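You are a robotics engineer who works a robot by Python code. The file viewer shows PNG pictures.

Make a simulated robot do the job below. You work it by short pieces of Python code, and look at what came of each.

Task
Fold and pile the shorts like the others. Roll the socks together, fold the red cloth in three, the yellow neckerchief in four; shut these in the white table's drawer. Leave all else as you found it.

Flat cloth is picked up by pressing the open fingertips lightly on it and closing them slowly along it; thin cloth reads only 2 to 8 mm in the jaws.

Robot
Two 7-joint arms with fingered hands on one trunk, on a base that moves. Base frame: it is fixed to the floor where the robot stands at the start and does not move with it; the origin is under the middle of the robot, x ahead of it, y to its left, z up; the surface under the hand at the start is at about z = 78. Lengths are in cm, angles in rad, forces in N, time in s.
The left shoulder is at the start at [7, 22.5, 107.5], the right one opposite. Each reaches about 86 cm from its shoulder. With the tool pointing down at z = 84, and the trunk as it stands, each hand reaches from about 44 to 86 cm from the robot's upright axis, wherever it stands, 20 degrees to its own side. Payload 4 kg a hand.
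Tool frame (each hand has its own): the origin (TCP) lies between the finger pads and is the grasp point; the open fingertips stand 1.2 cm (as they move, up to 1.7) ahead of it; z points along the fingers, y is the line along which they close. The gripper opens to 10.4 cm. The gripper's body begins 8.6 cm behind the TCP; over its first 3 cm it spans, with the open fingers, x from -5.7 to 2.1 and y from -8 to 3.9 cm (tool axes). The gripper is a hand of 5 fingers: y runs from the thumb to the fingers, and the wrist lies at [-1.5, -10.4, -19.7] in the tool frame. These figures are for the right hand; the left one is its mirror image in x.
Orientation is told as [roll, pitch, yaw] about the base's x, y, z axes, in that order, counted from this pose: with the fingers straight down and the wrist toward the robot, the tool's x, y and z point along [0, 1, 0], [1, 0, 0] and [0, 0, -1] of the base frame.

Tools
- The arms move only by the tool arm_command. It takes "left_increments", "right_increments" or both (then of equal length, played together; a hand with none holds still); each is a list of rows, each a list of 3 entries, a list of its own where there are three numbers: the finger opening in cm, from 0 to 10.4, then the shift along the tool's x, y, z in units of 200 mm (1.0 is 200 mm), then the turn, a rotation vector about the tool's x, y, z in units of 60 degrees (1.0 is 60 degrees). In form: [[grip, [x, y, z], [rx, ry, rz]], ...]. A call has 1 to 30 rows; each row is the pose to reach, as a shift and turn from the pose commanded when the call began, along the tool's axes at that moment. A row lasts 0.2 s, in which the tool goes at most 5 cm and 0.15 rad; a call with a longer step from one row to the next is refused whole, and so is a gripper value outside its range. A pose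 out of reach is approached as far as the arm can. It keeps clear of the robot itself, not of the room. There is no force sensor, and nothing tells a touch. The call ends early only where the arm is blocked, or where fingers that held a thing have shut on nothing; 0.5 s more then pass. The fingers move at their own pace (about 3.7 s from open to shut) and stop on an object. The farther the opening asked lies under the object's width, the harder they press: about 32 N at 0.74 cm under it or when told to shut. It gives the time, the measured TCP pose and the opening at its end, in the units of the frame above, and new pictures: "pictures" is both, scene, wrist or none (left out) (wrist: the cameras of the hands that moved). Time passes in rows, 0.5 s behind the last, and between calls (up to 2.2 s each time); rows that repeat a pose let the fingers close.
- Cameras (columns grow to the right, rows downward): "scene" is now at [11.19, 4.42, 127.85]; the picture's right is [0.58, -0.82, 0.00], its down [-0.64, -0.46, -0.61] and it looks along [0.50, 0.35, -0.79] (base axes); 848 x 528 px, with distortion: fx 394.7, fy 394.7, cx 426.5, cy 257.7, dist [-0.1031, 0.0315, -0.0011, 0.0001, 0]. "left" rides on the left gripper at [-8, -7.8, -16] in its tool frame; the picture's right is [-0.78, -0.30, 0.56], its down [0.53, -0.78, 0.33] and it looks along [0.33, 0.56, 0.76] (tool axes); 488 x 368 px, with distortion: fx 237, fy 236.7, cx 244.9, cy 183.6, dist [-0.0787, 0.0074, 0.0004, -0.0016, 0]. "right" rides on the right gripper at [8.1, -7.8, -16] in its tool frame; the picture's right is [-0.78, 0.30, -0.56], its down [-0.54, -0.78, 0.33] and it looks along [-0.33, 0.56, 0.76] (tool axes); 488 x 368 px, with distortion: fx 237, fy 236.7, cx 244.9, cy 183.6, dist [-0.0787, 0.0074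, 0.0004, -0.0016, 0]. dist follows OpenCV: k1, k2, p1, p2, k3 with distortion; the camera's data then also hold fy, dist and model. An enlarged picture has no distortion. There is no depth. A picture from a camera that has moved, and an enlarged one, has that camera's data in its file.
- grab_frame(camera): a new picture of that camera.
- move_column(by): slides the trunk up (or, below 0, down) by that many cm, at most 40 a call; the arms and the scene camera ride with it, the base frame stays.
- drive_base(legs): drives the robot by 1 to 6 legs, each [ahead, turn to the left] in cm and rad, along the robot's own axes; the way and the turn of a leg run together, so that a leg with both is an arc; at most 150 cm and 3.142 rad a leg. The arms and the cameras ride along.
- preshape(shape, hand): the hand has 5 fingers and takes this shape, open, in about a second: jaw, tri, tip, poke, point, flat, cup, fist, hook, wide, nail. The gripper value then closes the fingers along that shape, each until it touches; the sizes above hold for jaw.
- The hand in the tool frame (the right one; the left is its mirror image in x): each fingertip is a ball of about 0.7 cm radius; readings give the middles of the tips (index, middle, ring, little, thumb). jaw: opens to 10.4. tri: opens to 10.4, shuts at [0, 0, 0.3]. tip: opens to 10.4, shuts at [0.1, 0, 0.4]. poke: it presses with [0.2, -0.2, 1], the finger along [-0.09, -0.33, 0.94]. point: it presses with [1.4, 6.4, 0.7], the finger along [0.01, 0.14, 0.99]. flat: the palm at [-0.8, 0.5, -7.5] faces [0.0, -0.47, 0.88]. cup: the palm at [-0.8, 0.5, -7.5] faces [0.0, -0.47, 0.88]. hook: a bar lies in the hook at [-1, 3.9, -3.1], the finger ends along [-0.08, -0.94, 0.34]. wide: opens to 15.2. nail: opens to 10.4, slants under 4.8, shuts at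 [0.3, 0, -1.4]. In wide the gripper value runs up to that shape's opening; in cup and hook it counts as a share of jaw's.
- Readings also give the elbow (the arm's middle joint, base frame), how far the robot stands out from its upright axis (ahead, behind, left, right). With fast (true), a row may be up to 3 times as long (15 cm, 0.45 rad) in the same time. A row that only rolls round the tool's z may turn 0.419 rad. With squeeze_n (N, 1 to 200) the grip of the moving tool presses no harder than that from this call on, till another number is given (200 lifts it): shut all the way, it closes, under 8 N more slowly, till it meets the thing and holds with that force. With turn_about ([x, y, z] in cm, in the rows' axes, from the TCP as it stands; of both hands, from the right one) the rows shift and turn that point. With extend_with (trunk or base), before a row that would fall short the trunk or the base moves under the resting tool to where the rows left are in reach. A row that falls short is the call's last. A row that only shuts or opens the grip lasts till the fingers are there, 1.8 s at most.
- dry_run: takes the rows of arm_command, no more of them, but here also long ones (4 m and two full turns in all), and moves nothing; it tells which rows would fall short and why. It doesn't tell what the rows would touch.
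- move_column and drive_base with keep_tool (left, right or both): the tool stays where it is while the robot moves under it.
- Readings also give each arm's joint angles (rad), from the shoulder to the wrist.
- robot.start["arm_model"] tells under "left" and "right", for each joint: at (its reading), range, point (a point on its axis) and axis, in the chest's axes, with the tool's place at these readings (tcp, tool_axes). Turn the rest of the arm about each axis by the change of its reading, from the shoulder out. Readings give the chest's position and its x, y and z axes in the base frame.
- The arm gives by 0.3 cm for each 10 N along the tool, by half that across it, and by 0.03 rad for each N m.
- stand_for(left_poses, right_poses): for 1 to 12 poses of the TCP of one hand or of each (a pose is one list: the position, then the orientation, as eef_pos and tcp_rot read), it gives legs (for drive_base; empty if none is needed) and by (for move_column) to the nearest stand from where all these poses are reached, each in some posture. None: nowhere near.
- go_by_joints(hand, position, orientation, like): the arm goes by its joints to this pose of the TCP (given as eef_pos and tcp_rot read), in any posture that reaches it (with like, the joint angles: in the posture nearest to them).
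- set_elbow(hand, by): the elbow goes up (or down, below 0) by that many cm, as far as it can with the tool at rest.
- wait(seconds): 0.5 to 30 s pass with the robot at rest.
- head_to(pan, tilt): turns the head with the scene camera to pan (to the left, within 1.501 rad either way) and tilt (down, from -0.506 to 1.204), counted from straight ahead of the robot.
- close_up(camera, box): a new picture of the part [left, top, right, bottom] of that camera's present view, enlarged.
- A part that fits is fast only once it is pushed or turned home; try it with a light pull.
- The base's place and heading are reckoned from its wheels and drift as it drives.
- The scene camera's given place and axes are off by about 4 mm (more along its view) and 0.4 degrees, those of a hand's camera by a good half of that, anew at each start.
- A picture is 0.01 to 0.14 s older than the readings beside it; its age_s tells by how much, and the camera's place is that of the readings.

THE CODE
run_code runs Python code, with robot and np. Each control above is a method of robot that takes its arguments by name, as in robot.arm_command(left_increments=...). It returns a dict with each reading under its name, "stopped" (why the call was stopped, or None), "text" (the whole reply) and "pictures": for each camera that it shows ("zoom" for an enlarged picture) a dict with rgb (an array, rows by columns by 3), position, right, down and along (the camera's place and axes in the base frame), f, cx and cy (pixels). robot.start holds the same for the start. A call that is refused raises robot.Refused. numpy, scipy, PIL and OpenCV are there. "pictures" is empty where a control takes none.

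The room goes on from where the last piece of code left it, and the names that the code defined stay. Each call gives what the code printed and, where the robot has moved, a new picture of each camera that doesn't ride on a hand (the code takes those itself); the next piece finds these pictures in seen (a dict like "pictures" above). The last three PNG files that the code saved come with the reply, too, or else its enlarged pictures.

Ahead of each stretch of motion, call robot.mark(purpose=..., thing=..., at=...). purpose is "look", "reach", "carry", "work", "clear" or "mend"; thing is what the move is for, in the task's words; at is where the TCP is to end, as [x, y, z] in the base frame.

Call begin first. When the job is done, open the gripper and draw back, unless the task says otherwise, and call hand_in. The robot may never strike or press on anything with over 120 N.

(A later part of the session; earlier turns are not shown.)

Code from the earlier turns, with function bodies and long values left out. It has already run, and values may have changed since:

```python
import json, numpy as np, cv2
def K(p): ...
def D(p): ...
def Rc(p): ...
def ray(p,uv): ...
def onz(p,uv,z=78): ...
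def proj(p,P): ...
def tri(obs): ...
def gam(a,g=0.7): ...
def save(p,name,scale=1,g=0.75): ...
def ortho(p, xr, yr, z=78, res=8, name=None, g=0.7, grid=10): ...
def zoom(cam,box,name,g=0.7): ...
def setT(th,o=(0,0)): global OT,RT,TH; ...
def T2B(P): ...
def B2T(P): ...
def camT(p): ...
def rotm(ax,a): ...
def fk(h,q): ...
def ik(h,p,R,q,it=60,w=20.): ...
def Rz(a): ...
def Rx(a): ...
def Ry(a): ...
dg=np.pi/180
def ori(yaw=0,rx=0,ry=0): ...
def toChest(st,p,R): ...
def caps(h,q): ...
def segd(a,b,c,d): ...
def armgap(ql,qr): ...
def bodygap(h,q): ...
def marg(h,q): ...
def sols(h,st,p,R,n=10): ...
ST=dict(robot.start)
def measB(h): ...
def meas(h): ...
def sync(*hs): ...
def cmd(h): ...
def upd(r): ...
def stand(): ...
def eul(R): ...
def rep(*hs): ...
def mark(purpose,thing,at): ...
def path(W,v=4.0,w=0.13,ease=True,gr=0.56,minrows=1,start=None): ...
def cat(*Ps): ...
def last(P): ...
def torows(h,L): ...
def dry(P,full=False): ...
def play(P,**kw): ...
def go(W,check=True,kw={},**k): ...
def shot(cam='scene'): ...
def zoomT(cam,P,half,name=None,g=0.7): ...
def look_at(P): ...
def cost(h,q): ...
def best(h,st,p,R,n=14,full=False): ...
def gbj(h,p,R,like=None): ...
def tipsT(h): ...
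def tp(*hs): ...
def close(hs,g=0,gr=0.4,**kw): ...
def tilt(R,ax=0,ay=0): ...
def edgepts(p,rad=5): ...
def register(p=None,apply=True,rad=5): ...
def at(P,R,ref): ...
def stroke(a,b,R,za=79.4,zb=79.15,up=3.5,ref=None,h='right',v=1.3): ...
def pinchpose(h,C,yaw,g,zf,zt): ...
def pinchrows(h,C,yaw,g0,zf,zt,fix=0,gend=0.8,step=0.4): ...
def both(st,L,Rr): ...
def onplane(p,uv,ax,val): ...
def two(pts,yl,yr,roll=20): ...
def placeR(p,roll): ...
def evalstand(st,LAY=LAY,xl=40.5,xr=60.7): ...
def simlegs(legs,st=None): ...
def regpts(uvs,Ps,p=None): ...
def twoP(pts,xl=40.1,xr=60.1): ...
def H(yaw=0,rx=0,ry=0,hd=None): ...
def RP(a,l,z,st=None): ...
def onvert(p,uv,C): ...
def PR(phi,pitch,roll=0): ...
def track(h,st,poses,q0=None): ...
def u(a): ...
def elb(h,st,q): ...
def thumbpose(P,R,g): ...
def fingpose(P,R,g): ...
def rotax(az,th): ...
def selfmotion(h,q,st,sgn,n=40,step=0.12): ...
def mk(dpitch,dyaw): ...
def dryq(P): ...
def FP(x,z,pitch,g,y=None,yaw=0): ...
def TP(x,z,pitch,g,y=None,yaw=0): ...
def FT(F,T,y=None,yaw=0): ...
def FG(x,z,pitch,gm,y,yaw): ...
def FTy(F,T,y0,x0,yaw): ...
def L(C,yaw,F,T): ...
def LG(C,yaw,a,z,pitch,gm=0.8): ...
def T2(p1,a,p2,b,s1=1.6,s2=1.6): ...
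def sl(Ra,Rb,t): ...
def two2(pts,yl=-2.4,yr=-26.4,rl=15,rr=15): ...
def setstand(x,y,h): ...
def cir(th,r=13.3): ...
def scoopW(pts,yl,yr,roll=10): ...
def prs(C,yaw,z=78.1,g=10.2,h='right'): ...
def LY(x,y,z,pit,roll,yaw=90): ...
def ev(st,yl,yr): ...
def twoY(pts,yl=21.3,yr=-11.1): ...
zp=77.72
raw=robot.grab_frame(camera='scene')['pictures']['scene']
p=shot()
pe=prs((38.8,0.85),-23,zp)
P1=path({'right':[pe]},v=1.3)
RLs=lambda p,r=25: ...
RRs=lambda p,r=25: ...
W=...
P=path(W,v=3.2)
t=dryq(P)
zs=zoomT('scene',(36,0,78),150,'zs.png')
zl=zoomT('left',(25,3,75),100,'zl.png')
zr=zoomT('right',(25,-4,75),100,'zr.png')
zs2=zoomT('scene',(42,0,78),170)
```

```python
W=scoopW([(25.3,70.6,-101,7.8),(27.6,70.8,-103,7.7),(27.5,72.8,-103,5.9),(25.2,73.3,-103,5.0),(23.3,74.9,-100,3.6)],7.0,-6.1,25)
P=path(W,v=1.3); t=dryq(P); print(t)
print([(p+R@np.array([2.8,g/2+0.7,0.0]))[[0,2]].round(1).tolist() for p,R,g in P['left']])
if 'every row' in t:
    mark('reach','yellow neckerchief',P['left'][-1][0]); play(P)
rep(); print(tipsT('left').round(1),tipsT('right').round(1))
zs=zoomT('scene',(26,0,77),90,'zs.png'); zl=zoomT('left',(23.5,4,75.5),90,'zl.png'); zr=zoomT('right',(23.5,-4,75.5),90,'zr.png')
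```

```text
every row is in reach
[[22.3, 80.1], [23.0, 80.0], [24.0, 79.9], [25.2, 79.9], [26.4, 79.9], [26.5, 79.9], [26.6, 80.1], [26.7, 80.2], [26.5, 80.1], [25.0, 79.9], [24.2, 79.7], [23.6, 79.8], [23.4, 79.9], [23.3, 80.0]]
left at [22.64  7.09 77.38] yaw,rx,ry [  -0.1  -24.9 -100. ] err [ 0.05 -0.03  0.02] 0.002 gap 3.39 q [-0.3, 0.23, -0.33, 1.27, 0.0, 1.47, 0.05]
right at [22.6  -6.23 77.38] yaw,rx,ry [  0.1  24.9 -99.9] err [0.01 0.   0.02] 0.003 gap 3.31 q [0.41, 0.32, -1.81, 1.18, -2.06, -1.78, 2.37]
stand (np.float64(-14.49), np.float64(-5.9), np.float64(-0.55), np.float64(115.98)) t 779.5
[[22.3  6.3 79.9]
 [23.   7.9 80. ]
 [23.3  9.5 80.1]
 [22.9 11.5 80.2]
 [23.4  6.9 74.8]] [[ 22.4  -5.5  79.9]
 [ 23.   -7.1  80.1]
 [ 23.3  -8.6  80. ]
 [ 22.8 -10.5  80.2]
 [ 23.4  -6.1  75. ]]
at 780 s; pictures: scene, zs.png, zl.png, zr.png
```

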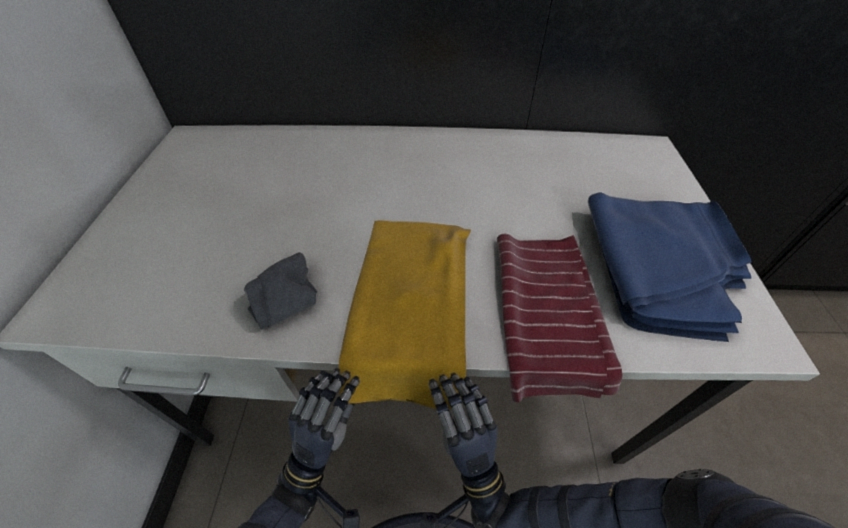

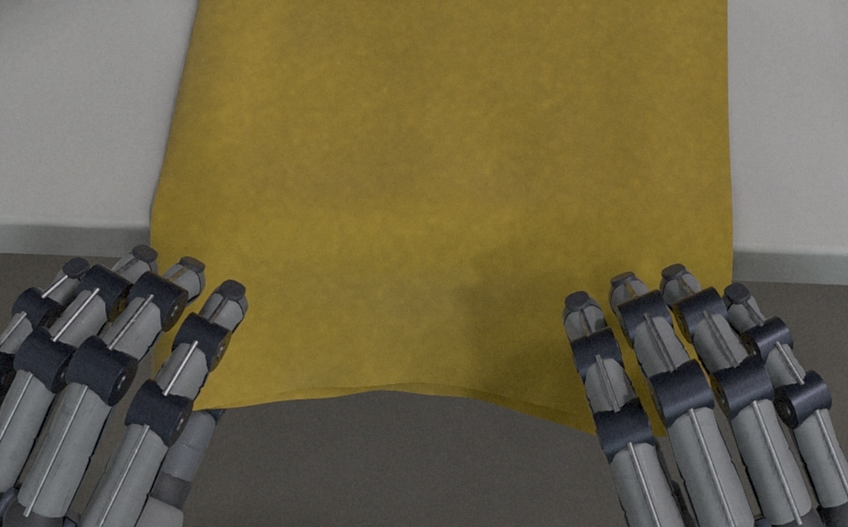

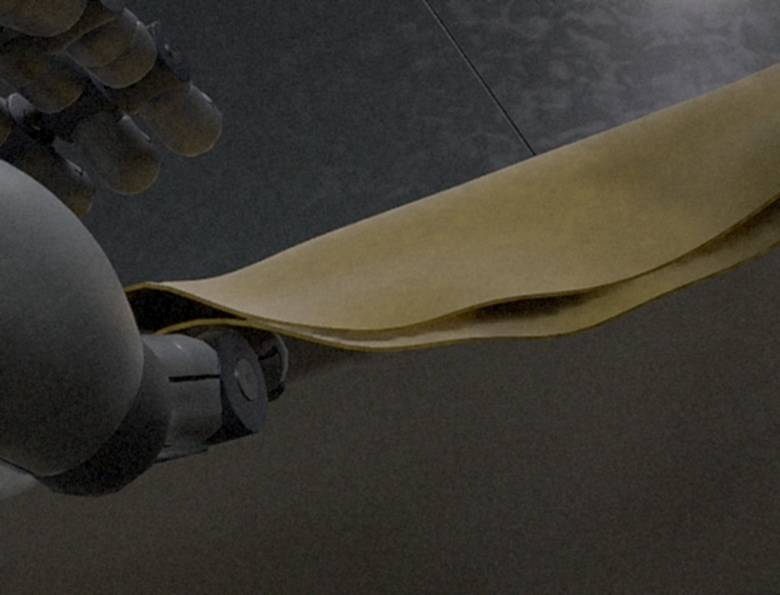

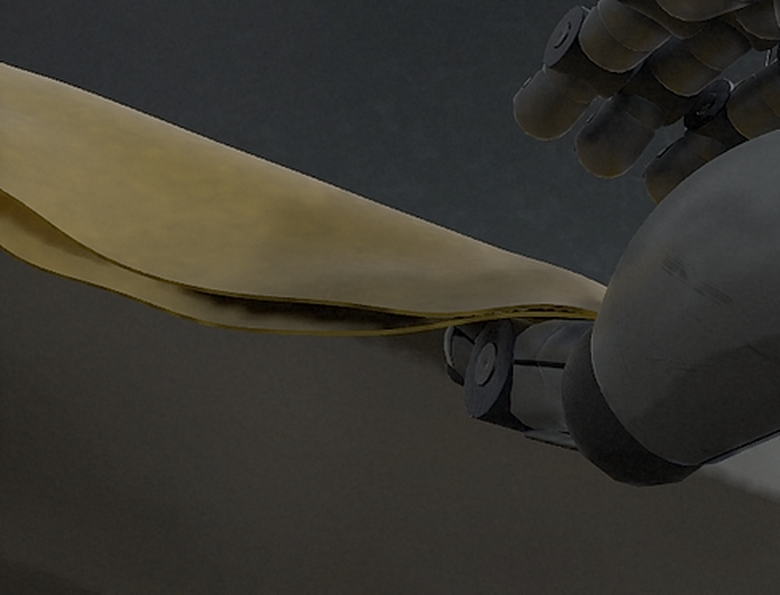

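```python
W=scoopW([(23.0,76.0,-94,1.6),(23.0,76.7,-92,0.4)],7.0,-6.1,25)
for h in W: W[h][-1]=(W[h][-1][0],W[h][-1][1],0)
P=path(W,gr=0.5,ease=False)
for h in P: P[h]+=[P[h][-1]]*3
yl0=P['left'][-1][0][1]; yr0=P['right'][-1][0][1]
pts=[(23.8,83,-80,0),(27.8,89,-62,-0.2),(34,92.5,-42,-0.5),(41,93,-24,-0.8),(48,90,-8,-1.1),(52.6,85.4,5,-1.3),(55.0,81.2,18,-1.4)]
F=path({'left':[([x,yl0+dy+0.25,z],ori(0,-25,p_)) for x,z,p_,dy in pts],'right':[([x,yr0+dy-0.25,z],ori(0,25,p_)) for x,z,p_,dy in pts]},v=2.6,start=last(P))
t=dryq(cat(P,F)); print(t)
if 'every row' in t:
    mark('reach','yellow neckerchief',P['left'][-1][0]); play(P); rep()
    zl=zoomT('left',(23,4,77),90,'zl.png'); zr=zoomT('right',(23,-4,77),90,'zr.png')
```

```text
every row is in reach
left at [22.74  7.11 77.66] yaw,rx,ry [ -0.  -25.  -92.1] err [ 0.05 -0.01  0.02] 0.002 gap 0.0 q [-0.38, 0.26, -0.32, 1.42, 0.04, 1.28, 0.08]
right at [22.74 -6.23 77.65] yaw,rx,ry [  0.1  24.8 -92. ] err [0.04 0.   0.01] 0.004 gap 0.0 q [0.41, 0.39, -1.8, 1.34, -1.97, -1.67, 2.34]
stand (np.float64(-14.48), np.float64(-5.89), np.float64(-0.55), np.float64(115.98)) t 782.3
at 783 s; pictures: scene, zl.png, zr.png
```

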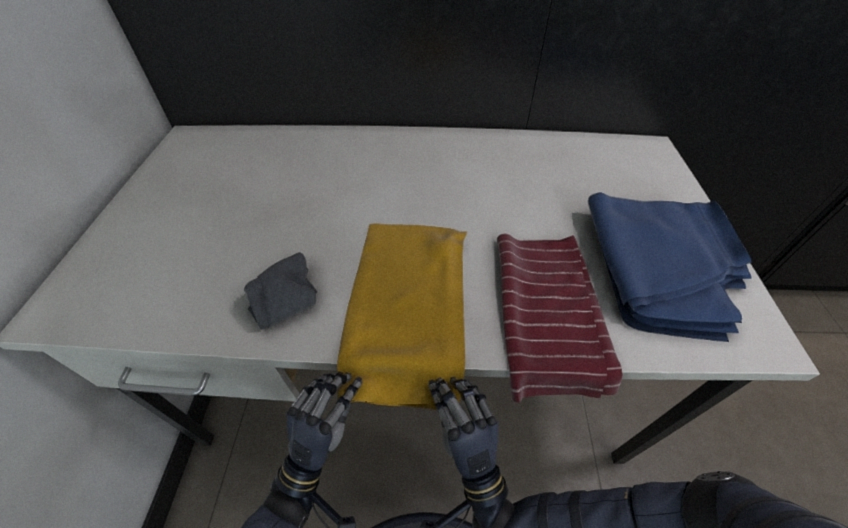

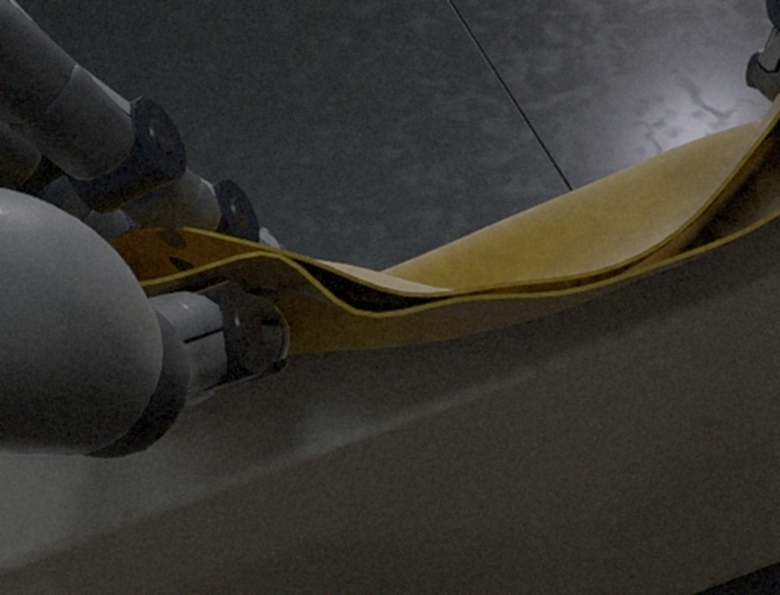

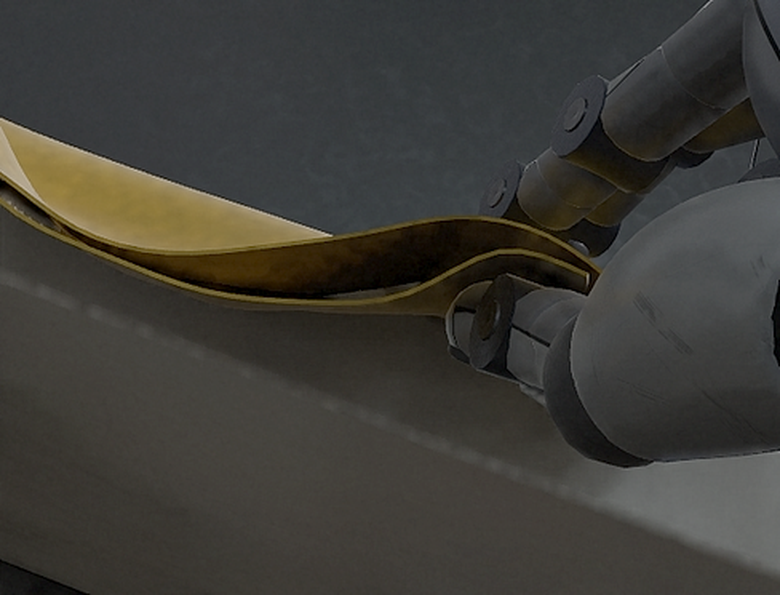

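```python
zs2=zoomT('scene',(42,0,78),170); ortho(zs2,(16,66),(-18,18),78.4,16,'o1.png',grid=5)
far=onz(shot(),[(370,224),(415,225),(466,232)],78.4); print(far.round(1))
dx=far[:2,0].mean()-59.6; dyy=far[0,1]-8.3; print(dx,dyy)
F=path({'left':[([x+dx*k,yl0+dy+dyy*k*0.6+0.25,z],ori(0,-25,p_)) for (x,z,p_,dy),k in zip(pts,np.linspace(0.3,1,7))],
        'right':[([x+dx*k,yr0+dy+dyy*k*0.6-0.25,z],ori(0,25,p_)) for (x,z,p_,dy),k in zip(pts,np.linspace(0.3,1,7))]},v=2.6)
t=dryq(F); print(t)
if 'every row' in t and abs(dx)<2.5: mark('work','yellow neckerchief',F['left'][-1][0]); play(F)
rep()
zs=zoomT('scene',(49,0,79),100,'zs.png'); zl=zoomT('left',(55,2,80),110,'zl.png')
```

```text
[[ 58.5   9.   78.4]
 [ 58.6  -0.6  78.4]
 [ 57.  -11.4  78.4]]
-1.0173438699807633 0.7249557947932388
every row is in reach
left at [54.04  6.39 81.18] yaw,rx,ry [ -0.1 -25.   18. ] err [ 0.06 -0.02 -0.02] 0.001 gap 0.0 q [0.89, 0.2, -0.4, 0.96, 0.7, -1.32, 0.42]
right at [54.01 -7.43 81.23] yaw,rx,ry [ 0.1 24.9 18. ] err [0.03 0.01 0.03] 0.003 gap 0.0 q [1.2, 0.19, -1.28, 0.83, 1.25, -0.98, 0.77]
stand (np.float64(-14.47), np.float64(-5.88), np.float64(-0.55), np.float64(115.94)) t 787.4
at 788 s; pictures: scene, o1.png, zs.png, zl.png
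```

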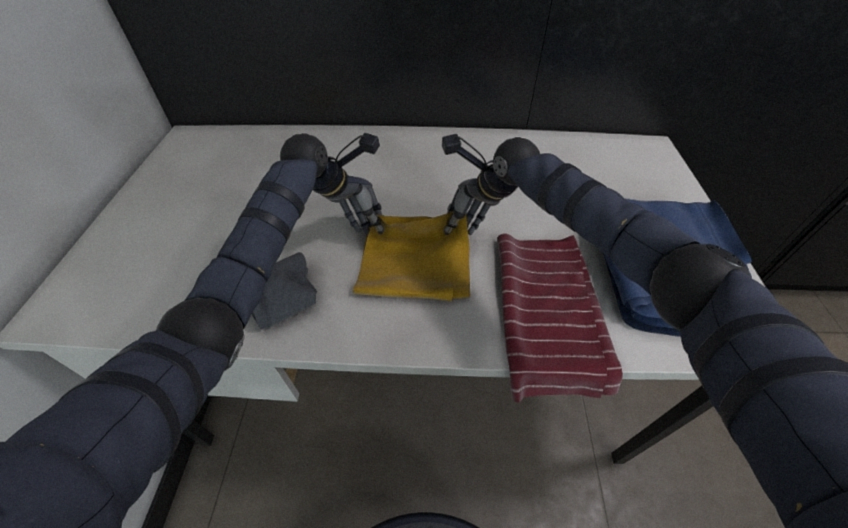

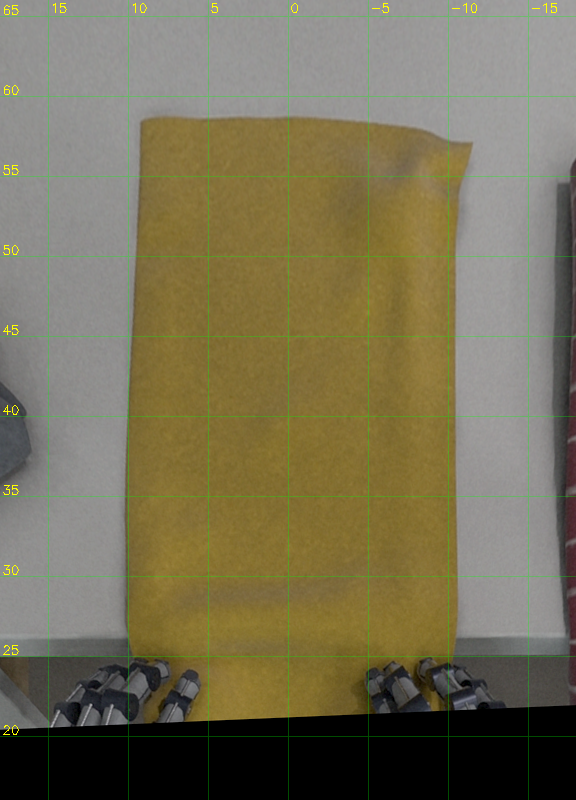

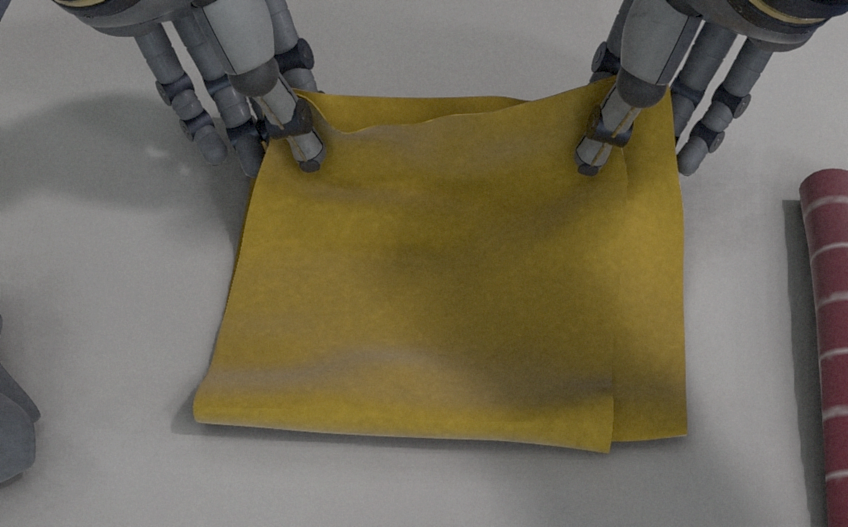

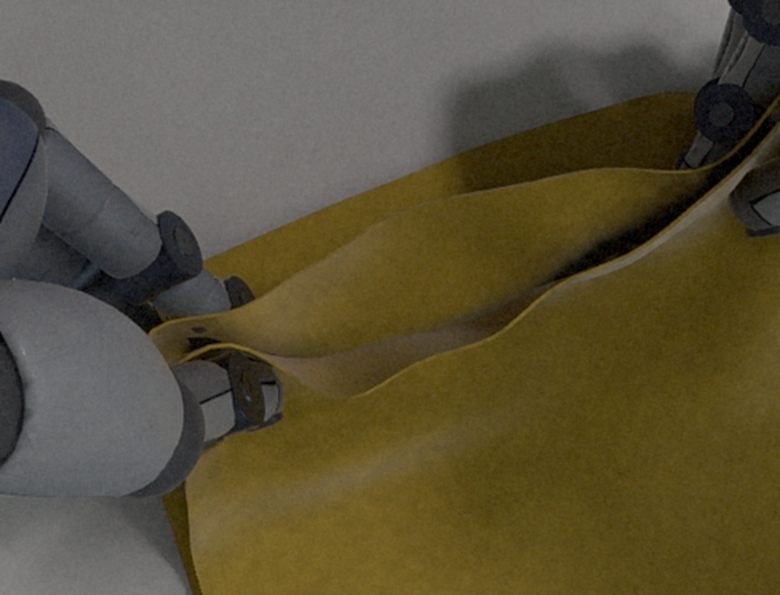

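```python
pl,_=cmd('left'); pr,_=cmd('right')
a=pl+[0.4,0.45,-0.3]; b=pr+[0.2,-0.5,-0.3]
F=path({'left':[(a,ori(0,-20,27))],'right':[(b,ori(0,20,26))]},v=1.2,w=0.07); t=dryq(F); print(t)
mark('work','yellow neckerchief',a)
if 'every row' in t: play(F)
rep()
zs=zoomT('scene',(49,0,79),100,'zs.png'); zl=zoomT('left',(55,2,80),110,'zl.png'); ortho(zs,(32,64),(-18,18),79,18,'o.png',grid=5);
```

```text
every row is in reach
left at [54.41  6.61 80.87] yaw,rx,ry [ -0.1 -20.1  27. ] err [ 0.03 -0.25 -0.03] 0.002 gap 0.0 q [1.07, 0.11, -0.45, 0.62, 0.69, -1.38, 0.34]
right at [54.14 -7.67 80.93] yaw,rx,ry [ 0.2 20.  26.2] err [-0.05  0.27  0.03] 0.003 gap 0.0 q [1.27, -0.0, -1.26, 0.45, 1.34, -1.12, 0.55]
stand (np.float64(-14.45), np.float64(-5.89), np.float64(-0.55), np.float64(115.94)) t 789.0
at 789 s; pictures: scene, zs.png, zl.png, o.png
```

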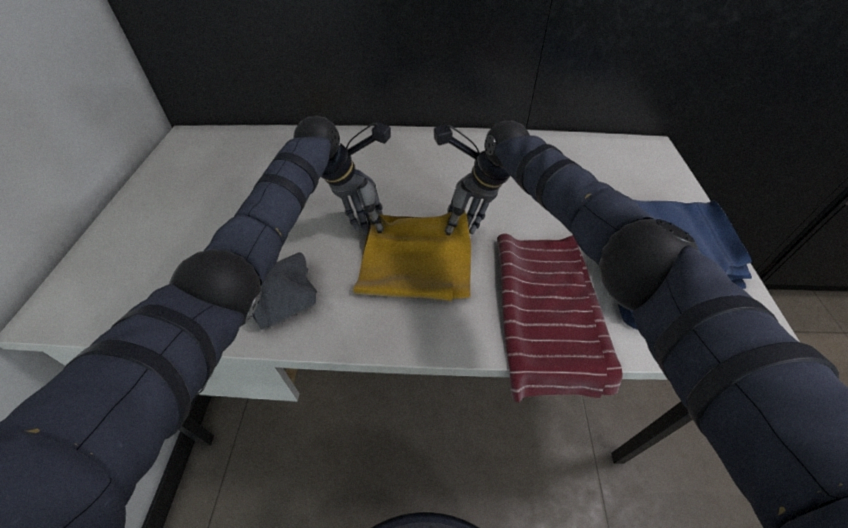

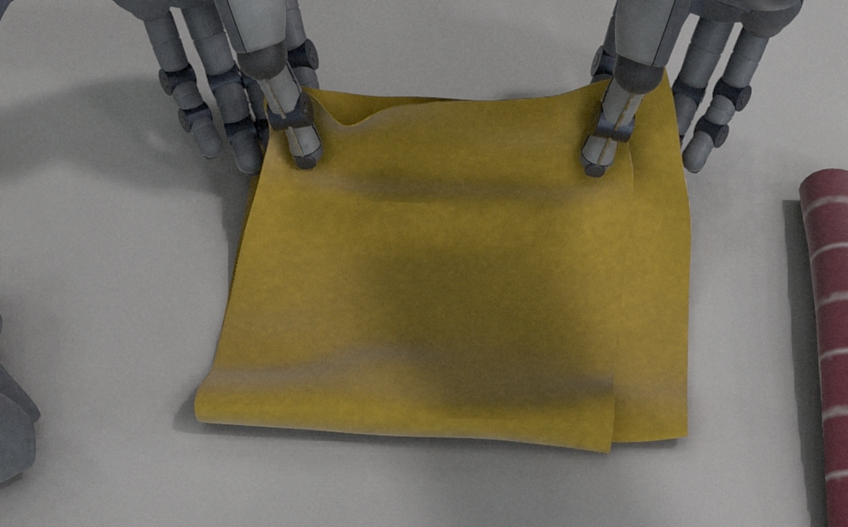

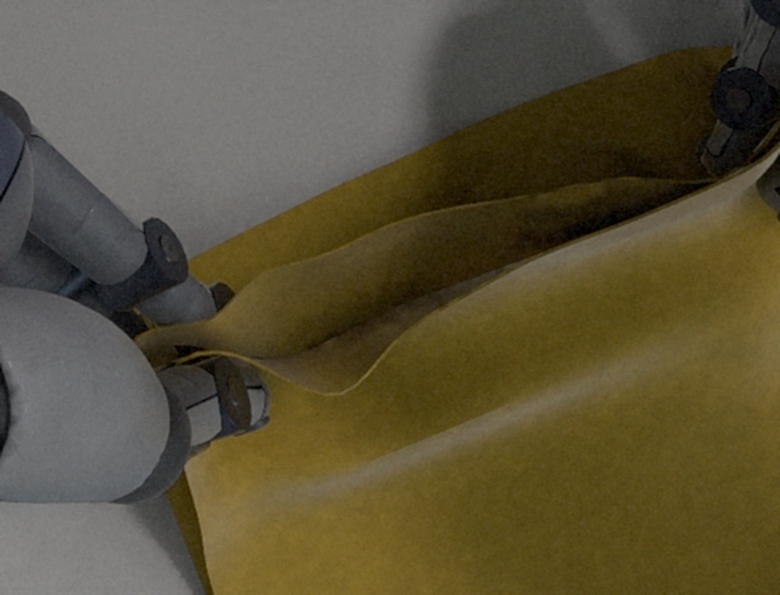

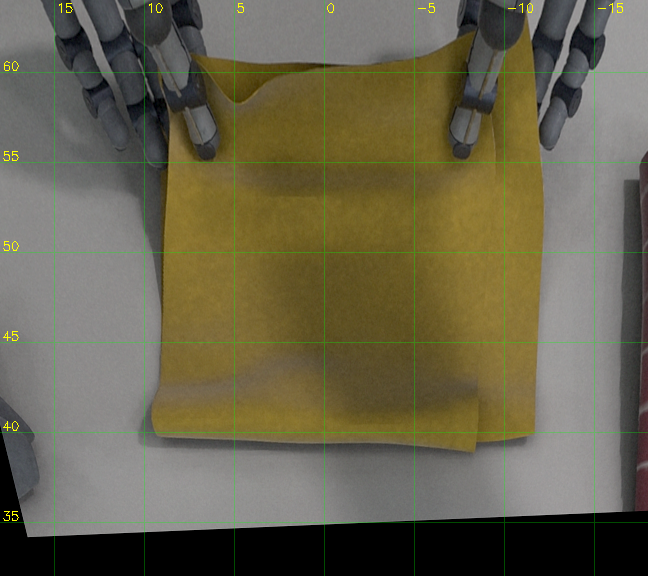

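```python
pl,_=cmd('left'); pr,_=cmd('right')
W={'left':[(pl+[0.1,0,0.1],ori(0,-20,26),2.2),(pl+[0.3,4.0,0.9],ori(0,-20,22),3.2),([49,17,90],ori(0,-14,0),4.2)],
   'right':[(pr+[0.1,0,0.1],ori(0,20,25),2.2),(pr+[0.5,-5.5,1.6],ori(0,20,21),3.2),([52,-14,89],ori(10,10,2),4.8)]}
P=path(W,v=2.2); t=dryq(P); print(t)
if 'every row' in t:
    mark('clear','yellow neckerchief',[49,17,90]); play(P)
rep()
zs=zoomT('scene',(49,0,79),100,'zs.png'); ortho(zs,(32,64),(-18,18),79,18,'o.png',grid=5); save(shot('right'),'r.png',1.6)
```

```text
every row is in reach
left at [48.98 16.98 90.02] yaw,rx,ry [ -0.1 -13.8   0.1] err [-0.02 -0.02  0.02] 0.004 gap 4.17 q [0.67, 0.5, -0.31, 1.63, 0.66, -1.43, 0.44]
right at [ 52.01 -14.04  89.04] yaw,rx,ry [ 9.8 10.   2.1] err [ 0.01 -0.04  0.04] 0.005 gap 4.72 q [1.28, 0.5, -1.36, 1.4, 0.99, -1.01, 0.84]
stand (np.float64(-14.47), np.float64(-5.88), np.float64(-0.55), np.float64(115.97)) t 792.5
at 792 s; pictures: scene, zs.png, o.png, r.png
```

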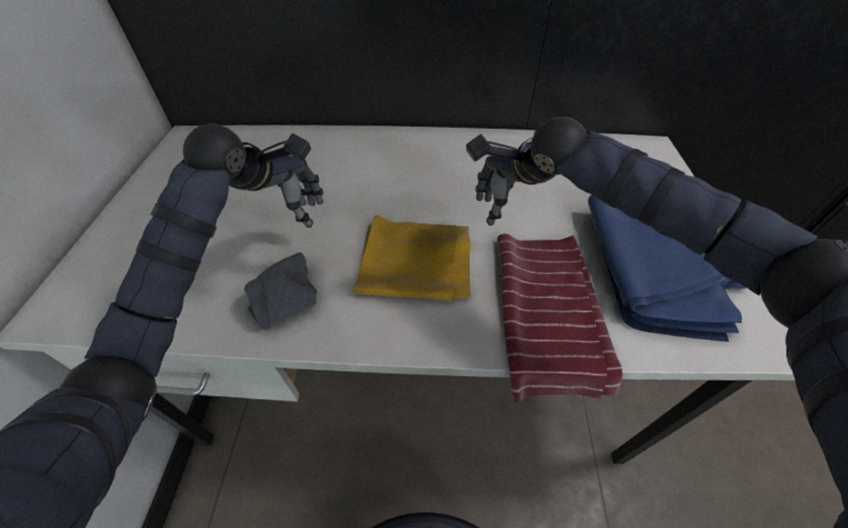

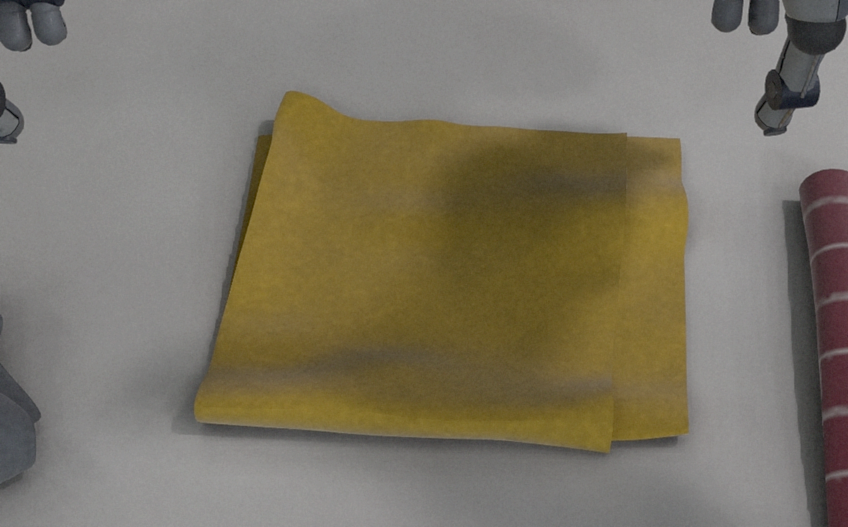

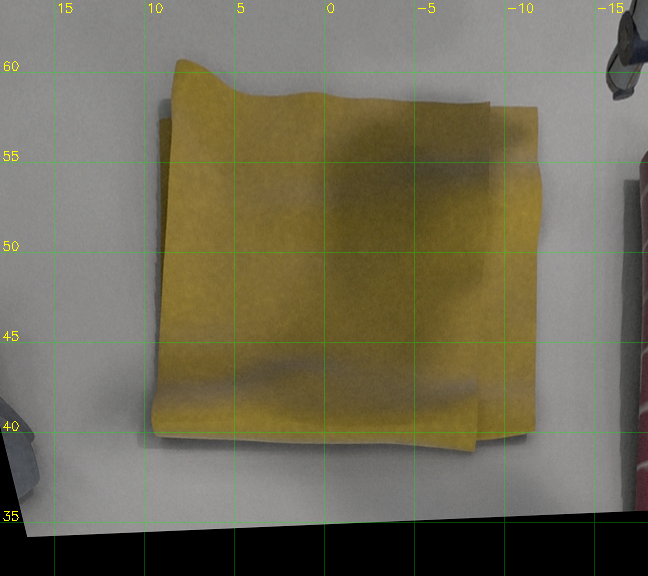

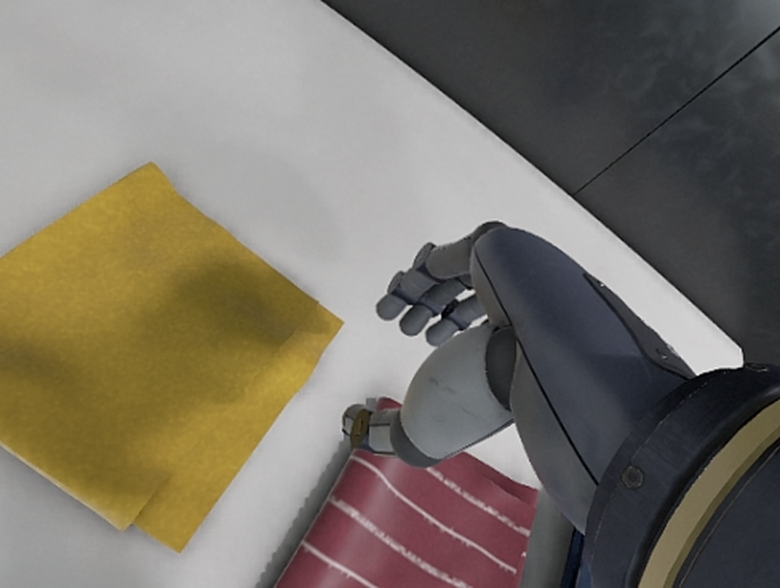

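```python
def m1(h,st,p,R):
    b=best(h,st,p,R,4); return -1 if b is None else min(b[1],0.5 if b[2]>3 else 0.0)
def evs(st):
    o={}
    o['h0']=max(m1('left',st,[23,44.5,69.5],ori(0,r,p_)) for r,p_ in [(0,-70),(15,-70)])
    o['h1']=max(m1('left',st,[-7,44.5,69.5],ori(0,r,p_)) for r,p_ in [(0,-70),(15,-70),(15,-45)])
    o['ye']=m1('right',st,[24.5,0,77.5],ori(0,10,-82))
    o['re']=max(m1('right',st,[24.5,-25,77.5],ori(0,r,-82)) for r in (0,-15))
    o['sk']=m1('right',st,[39,22,79.5],PR(34,-25))
    o['d1']=m1('right',st,[10,35,66],PR(70,-10))
    o['d2']=m1('right',st,[12,60,97],PR(70,-25))
    return o
for st in [(-35,5,35),(-32,-2,35),(-30,-5,45),(-28,-8,30),(-35,0,20),(-26,-8,45),(-30,0,50),(-38,10,25)]:
    print(st,evs((*st,116)))
```

```text
(-35, 5, 35) {'h0': -1, 'h1': 0.5, 'ye': 0.47, 're': 0.49, 'sk': 0.5, 'd1': 0.5, 'd2': 0.36}
(-32, -2, 35) {'h0': -1, 'h1': 0.5, 'ye': 0.41, 're': 0.5, 'sk': 0.5, 'd1': 0.5, 'd2': 0.03}
(-30, -5, 45) {'h0': -1, 'h1': 0.4, 'ye': 0.5, 're': 0.48, 'sk': 0.5, 'd1': 0.5, 'd2': 0.24}
(-28, -8, 30) {'h0': -1, 'h1': 0.47, 'ye': 0.5, 're': 0.5, 'sk': 0.5, 'd1': 0.31, 'd2': -1}
(-35, 0, 20) {'h0': -1, 'h1': 0.5, 'ye': 0.5, 're': 0.5, 'sk': 0.49, 'd1': 0.29, 'd2': -1}
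(-26, -8, 45) {'h0': -1, 'h1': 0.5, 'ye': 0.47, 're': 0.46, 'sk': 0.5, 'd1': 0.49, 'd2': 0.03}
(-30, 0, 50) {'h0': -1, 'h1': 0.5, 'ye': 0.5, 're': 0.33, 'sk': 0.5, 'd1': 0.5, 'd2': 0.5}
(-38, 10, 25) {'h0': -1, 'h1': 0.5, 'ye': 0.48, 're': 0.41, 'sk': 0.5, 'd1': 0.5, 'd2': 0.26}
at 792 s; pictures: none, as the robot has not moved
```

```python
for zc in (108,101):
    for st in [(-35,5,35),(-30,0,40),(-30,0,50),(-32,4,42),(-28,-3,35)]:
        print(zc,st,evs((*st,zc)))
```

```text
108 (-35, 5, 35) {'h0': 0.48, 'h1': 0.5, 'ye': 0.19, 're': 0.5, 'sk': 0.5, 'd1': 0.5, 'd2': 0.36}
108 (-30, 0, 40) {'h0': 0.47, 'h1': 0.5, 'ye': 0.5, 're': 0.32, 'sk': 0.5, 'd1': 0.5, 'd2': 0.3}
108 (-30, 0, 50) {'h0': 0.18, 'h1': 0.5, 'ye': 0.5, 're': 0.17, 'sk': 0.5, 'd1': 0.5, 'd2': 0.5}
108 (-32, 4, 42) {'h0': 0.4, 'h1': 0.5, 'ye': 0.5, 're': 0.4, 'sk': 0.5, 'd1': 0.5, 'd2': 0.43}
108 (-28, -3, 35) {'h0': 0.5, 'h1': 0.5, 'ye': 0.5, 're': 0.42, 'sk': 0.5, 'd1': 0.5, 'd2': -1}
101 (-35, 5, 35) {'h0': 0.5, 'h1': 0.5, 'ye': 0.2, 're': 0.44, 'sk': 0.5, 'd1': 0.5, 'd2': 0.33}
101 (-30, 0, 40) {'h0': 0.5, 'h1': 0.34, 'ye': 0.41, 're': 0.27, 'sk': 0.5, 'd1': 0.5, 'd2': 0.27}
101 (-30, 0, 50) {'h0': 0.46, 'h1': 0.5, 'ye': 0.35, 're': 0.15, 'sk': 0.5, 'd1': 0.5, 'd2': 0.5}
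101 (-32, 4, 42) {'h0': 0.5, 'h1': 0.5, 'ye': 0.34, 're': 0.36, 'sk': 0.5, 'd1': 0.5, 'd2': 0.48}
101 (-28, -3, 35) {'h0': 0.5, 'h1': 0.35, 'ye': 0.44, 're': 0.32, 'sk': 0.5, 'd1': 0.5, 'd2': -1}
at 792 s; pictures: none, as the robot has not moved
```

```python
zp=77.85
p0=prs((50.2,-0.3),25,zp,7); pe=prs((33.4,-0.3),25,zp,7)
P1=path({'right':[(p0[0]+[0.3,-2.5,5],ori(22,2,0),6.6),(p0[0]+[0,0,1.4],p0[1],7)],'left':[([44,24,93],ori(0,-10,-12),4.6),([40,27,95],ori(0,-8,-20),5)]})
P1b=path({'right':[p0]},v=0.7,start={'right':P1['right'][-1]})
P2=path({'right':[pe]},v=1.6,start=last(P1b))
t=dryq(P1); t2=dryq(cat({'right':P1['right']},P1b,P2)); print(t,t2)
if 'every row' in t and 'every row' in t2:
    P1b['left']=[P1['left'][-1]]*len(P1b['right'])
    mark('reach','yellow neckerchief',p0[0]); play(cat(P1,P1b))
    mark('carry','yellow neckerchief',pe[0]); play(P2); rep('right')
zs=zoomT('scene',(33,0,79),110,'zs.png'); save(shot('left'),'l.png',1.6)
```

```text
every row is in reach every row is in reach
right at [33.56 -0.19 79.26] yaw,rx,ry [25.   0.4 -0.7] err [0.16 0.11 0.38] 0.004 gap 6.94 q [1.11, 0.31, -1.6, 1.81, 0.49, -1.23, 1.2]
stand (np.float64(-14.51), np.float64(-5.87), np.float64(-0.55), np.float64(115.9)) t 798.5
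at 799 s; pictures: scene, zs.png, l.png
```

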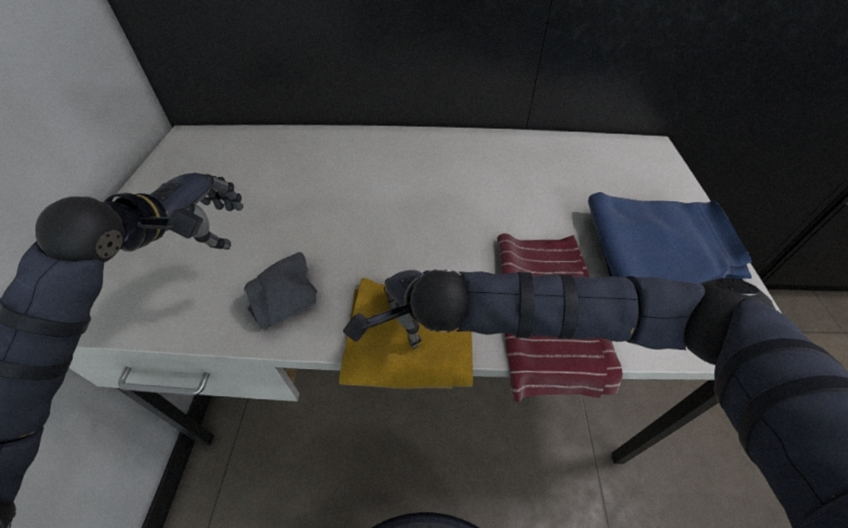

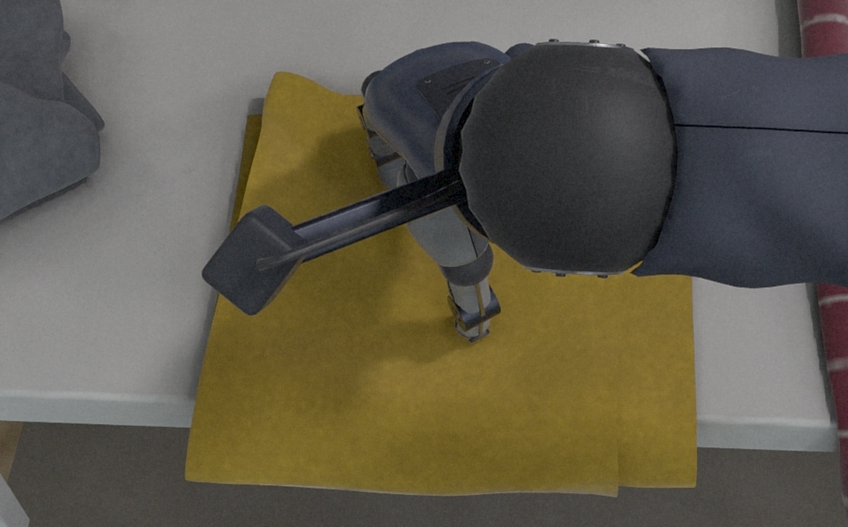

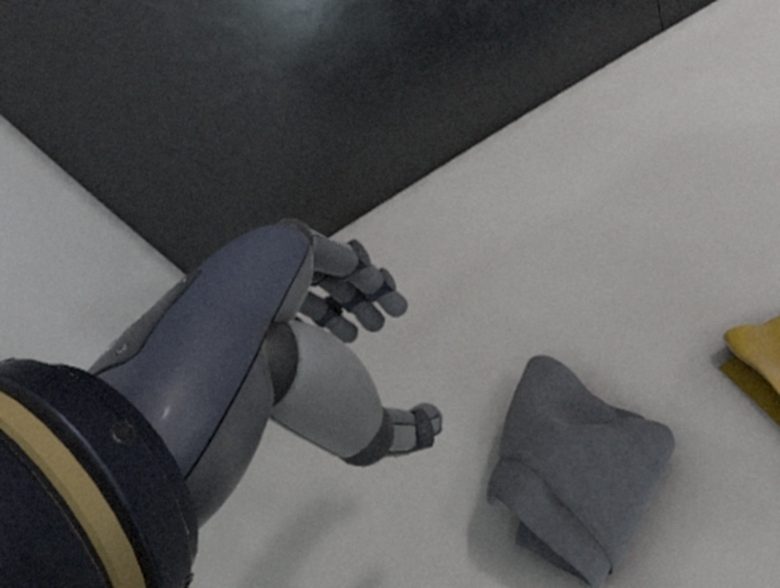

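```python
pc,Rc0=cmd('right')
W={'right':[(pc+[0,0,4],Rc0,7),([33,-16,95],ori(10,8,-15),6),([32,-29,101],ori(-10,10,-35),5.5)],
   'left':[([39,26,95.5],ori(0,-8,-23),5),([36,17,96],Rz(-12*dg)@ori(0,-5,-34),5),([34,8,96],Rz(-25*dg)@ori(0,0,-45),5)]}
P=path(W,v=3.8); t=dryq(P); print(t)
if 'every row' in t:
    mark('clear','yellow neckerchief',[32,-29,101]); play(P)
    legs=[[-31.5,0],[17,0.745]]; simlegs(legs)
    mark('reach',"white table's drawer",[22.5,44.5,69.5])
    upd(robot.drive_base(legs=legs)); sync()
    upd(robot.move_column(by=-8)); sync()
    upd(robot.head_to(pan=-0.25,tilt=0.62))
    raw=robot.grab_frame(camera='scene')['pictures']['scene']; register(camT(raw),rad=3.5,apply=False); rep()
    p=shot(); ortho(p,(10,105),(-75,80),78,5,'o.png');
```

```text
right hand would fall short: row 10, 11, 12, 13 (row 10: joint 4 at its end (1 is at the shoulder); short by 0.6 cm and 0.017 rad; the last pose is in reach with the trunk moved by 10.0 cm; with extend_with the robot looks for a place from which the rows are i
at 799 s; pictures: scene
```

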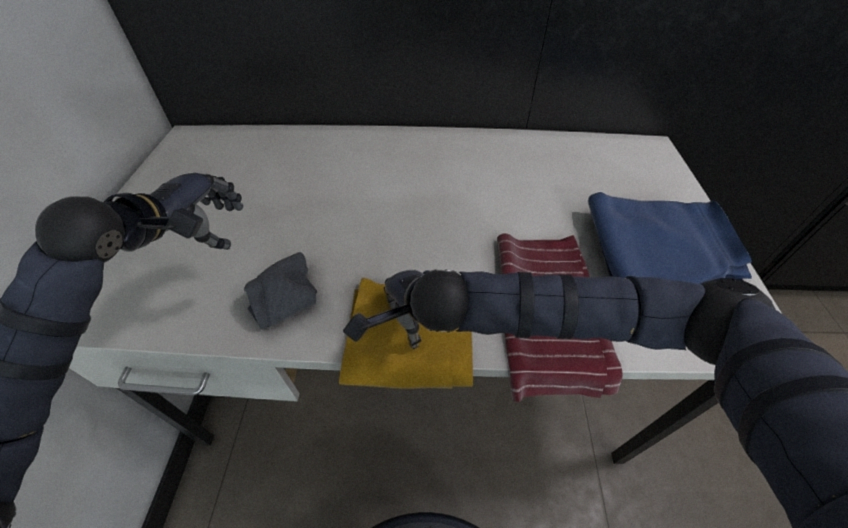

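```python
W={'right':[(pc+[0,0,4],Rc0,7),([36,-16,94],ori(10,8,-15),6),([38,-29,98],ori(-10,10,-28),5.5)],
   'left':[([39,26,95.5],ori(0,-8,-23),5),([37,17,95],Rz(-12*dg)@ori(0,-5,-34),5),([36,8,94],Rz(-25*dg)@ori(0,0,-45),5)]}
P=path(W,v=3.8); t=dryq(P); print(t)
if 'every row' in t:
    mark('clear','yellow neckerchief',[38,-29,98]); play(P)
    legs=[[-31.5,0],[17,0.745]]; simlegs(legs)
    mark('reach',"white table's drawer",[22.5,44.5,69.5])
    upd(robot.drive_base(legs=legs)); sync()
    upd(robot.move_column(by=-8)); sync()
    upd(robot.head_to(pan=-0.25,tilt=0.62))
    raw=robot.grab_frame(camera='scene')['pictures']['scene']; register(camT(raw),rad=3.5,apply=False); rep()
    p=shot(); ortho(p,(10,105),(-75,80),78,5,'o.png');
```

```text
every row is in reach
  -> -46.0 -5.6 -0.6
  -> -30.5 0.3 42.1
reg dX,dY,deg [ 0.29 -0.76] 2.34 {'near': (17, 0.06), 'far': (61, -0.02), 'right': (0, 9.0), 'left': (24, -0.09)}
left at [-2.21 44.46 86.05] yaw,rx,ry [ 12.5  11.8 -43.7] err [ 0.01  0.01 -0.07] 0.0 gap 4.91 q [-0.05, 0.53, -0.21, 2.33, 0.34, -0.66, 0.22]
right at [24.04 18.43 89.93] yaw,rx,ry [ 31.6  25.8 -14.6] err [ 0.02  0.02 -0.08] 0.0 gap 5.62 q [1.1, 1.22, -1.27, 2.36, 0.29, -1.12, 1.58]
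stand (np.float64(-30.39), np.float64(0.37), np.float64(41.58), np.float64(107.98)) t 808.8
at 809 s; pictures: scene, o.png
```

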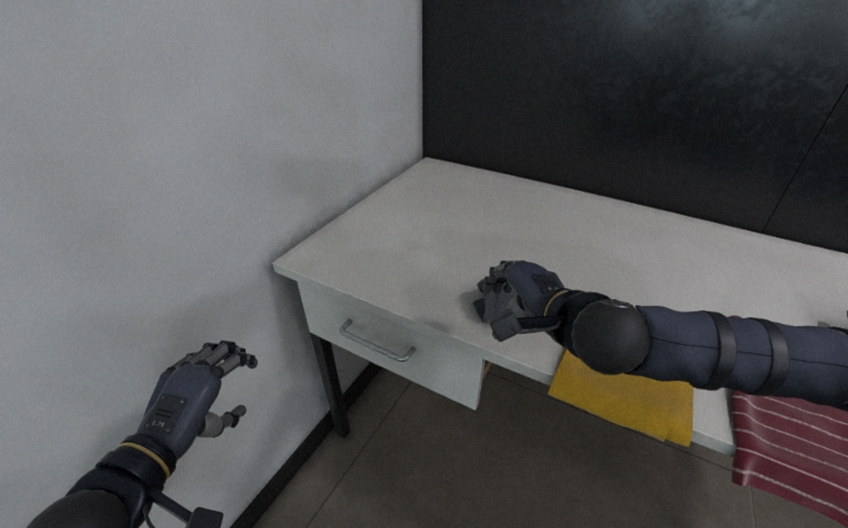

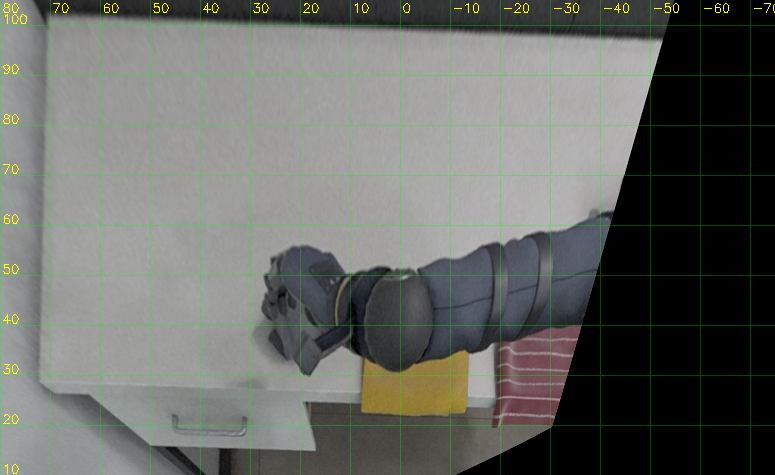

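```python
register(camT(raw),rad=3.5); register(camT(raw),rad=2); print(stand())
zh=zoomT('scene',(25,45,69),115,'zs.png'); zhl=zoomT('left',(25,45,69),110,'zl.png')
p=shot(); ortho(p,(10,105),(-55,80),78,6,'o.png');
```

```text
reg dX,dY,deg [ 0.29 -0.76] 2.34 {'near': (17, 0.06), 'far': (61, -0.02), 'right': (0, 9.0), 'left': (24, -0.09)}
reg dX,dY,deg [-0.1   0.09] -0.13 {'near': (23, 0.06), 'far': (59, -0.05), 'right': (0, 9.0), 'left': (45, 0.02)}
(np.float64(-30.21), np.float64(-0.3), np.float64(43.79), np.float64(107.98))
at 809 s; pictures: zs.png, zl.png, o.png
```

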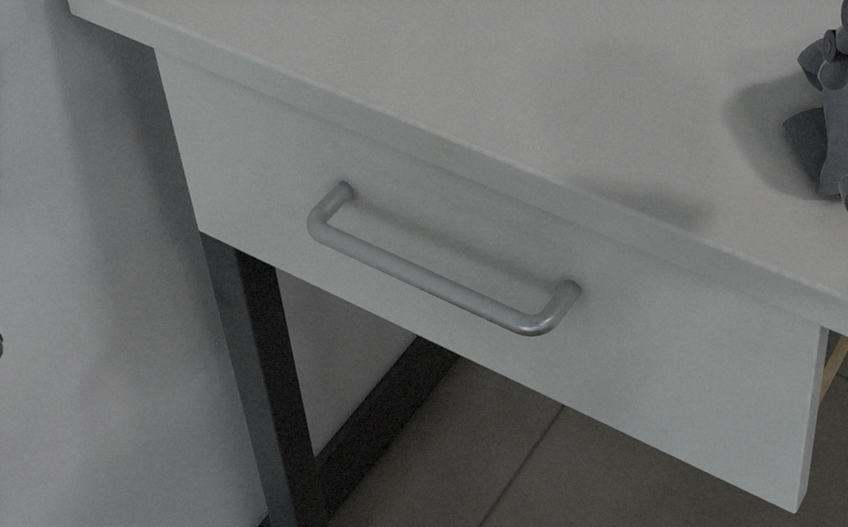

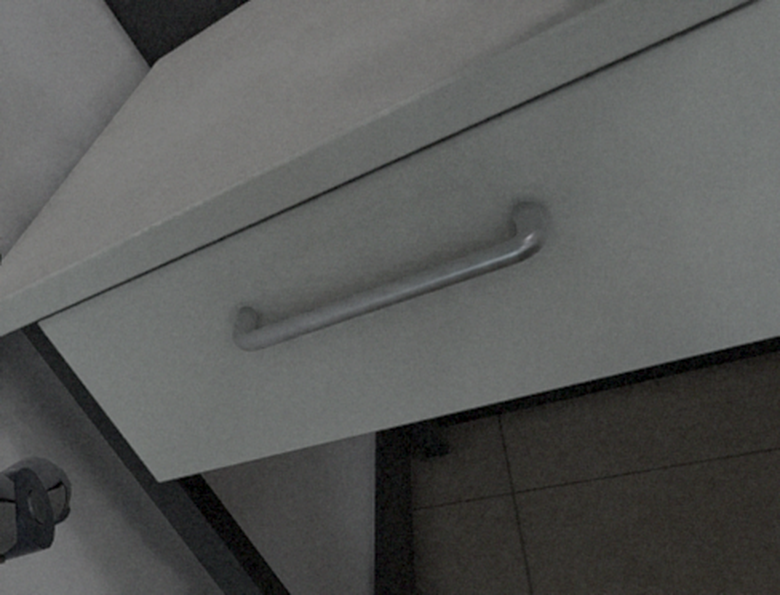

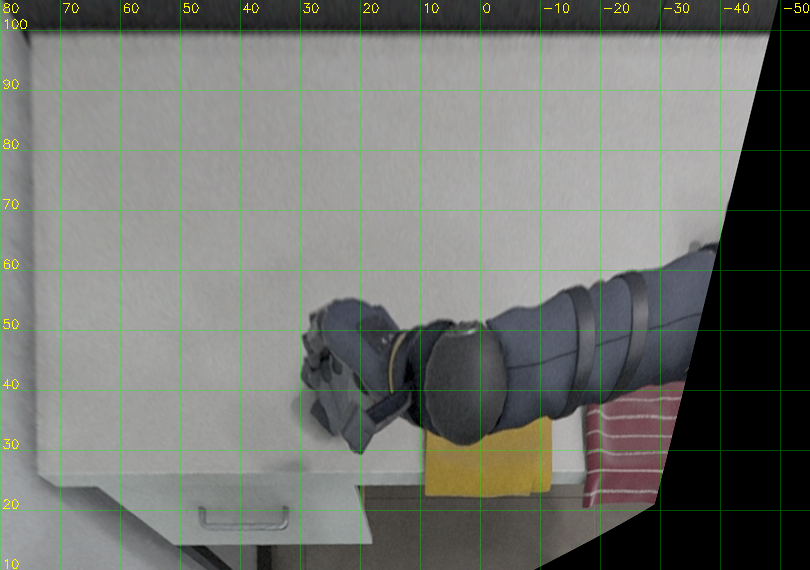

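```python
for nm,a,b in [('post L',(344,190),(246,318)),('post R',(571,288),(528,213)),('bend L',(316,226),(246,340)),('bend R',(535,326),(526,245)),('front BL',(200,230),(160,481)),('front TL',(155,48),(38,322))]:
    print(nm,T2(zh,a,zhl,b,1,1.6))
print('front BR',onplane(zh,[(795,513),(822,326)],0,26.4))
print('bar',onplane(zh,[(350,245),(425,281),(500,316)],2,69.3))
print('bar l',onplane(zhl,np.array([(300,324),(385,295),(470,266)])/1.6,0,22.6))
```

```text
post L (array([26.47, 52.44, 69.42]), [0.11, 0.11])
post R (array([26.42, 36.14, 69.62]), [0.19, 0.19])
bend L (array([22.97, 51.64, 69.86]), [0.14, 0.14])
bend R (array([23.13, 36.53, 69.69]), [0.11, 0.11])
front BL (array([26.39, 66.5 , 58.69]), [0.18, 0.18])
front TL (array([26.32, 66.46, 75.12]), [0.12, 0.12])
front BR [[26.4  21.7  59.16]
 [26.4  21.52 75.27]]
bar [[23.18 49.5  69.3 ]
 [23.1  44.03 69.3 ]
 [23.09 38.9  69.3 ]]
bar l [[22.6  47.97 69.83]
 [22.6  43.13 69.83]
 [22.6  38.91 69.82]]
at 809 s; pictures: none, as the robot has not moved
```

```python
Rh=ori(0,0,-72); G=np.array([22.8,43.4,69.65])+0.8*Rh[:,2]
P1=path({'left':[([7,45,78.5],ori(5,5,-58),4.6),(G-6*Rh[:,2],Rh,4.0)]},v=3.6)
P2=path({'left':[(G,Rh,3.6)]},v=1.6,start=last(P1))
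P3=path({'left':[(G,Rh,0)]},gr=0.55,ease=False,start=last(P2)); P3['left']+=[P3['left'][-1]]*2
Pp=path({'left':[(G-[24,0,0],Rh,0)]},v=2,start=last(P3))
t=dryq(cat(P1,P2,Pp)); print(t)
if 'every row' in t:
    mark('reach',"white table's drawer",G); play(cat(P1,P2,P3)); rep('left'); print(tipsT('left').round(1))
    zoomT('left',G,90,'zl.png'); zoomT('scene',G,70,'zs.png')
```

```text
left hand would fall short: row 16 (row 16: the arm is stretched; short by 0.6 cm and 0.0 rad; another posture of the arm reaches the last pose; with extend_with the robot looks for a place from which the rows are in reach)
at 809 s; pictures: scene
```

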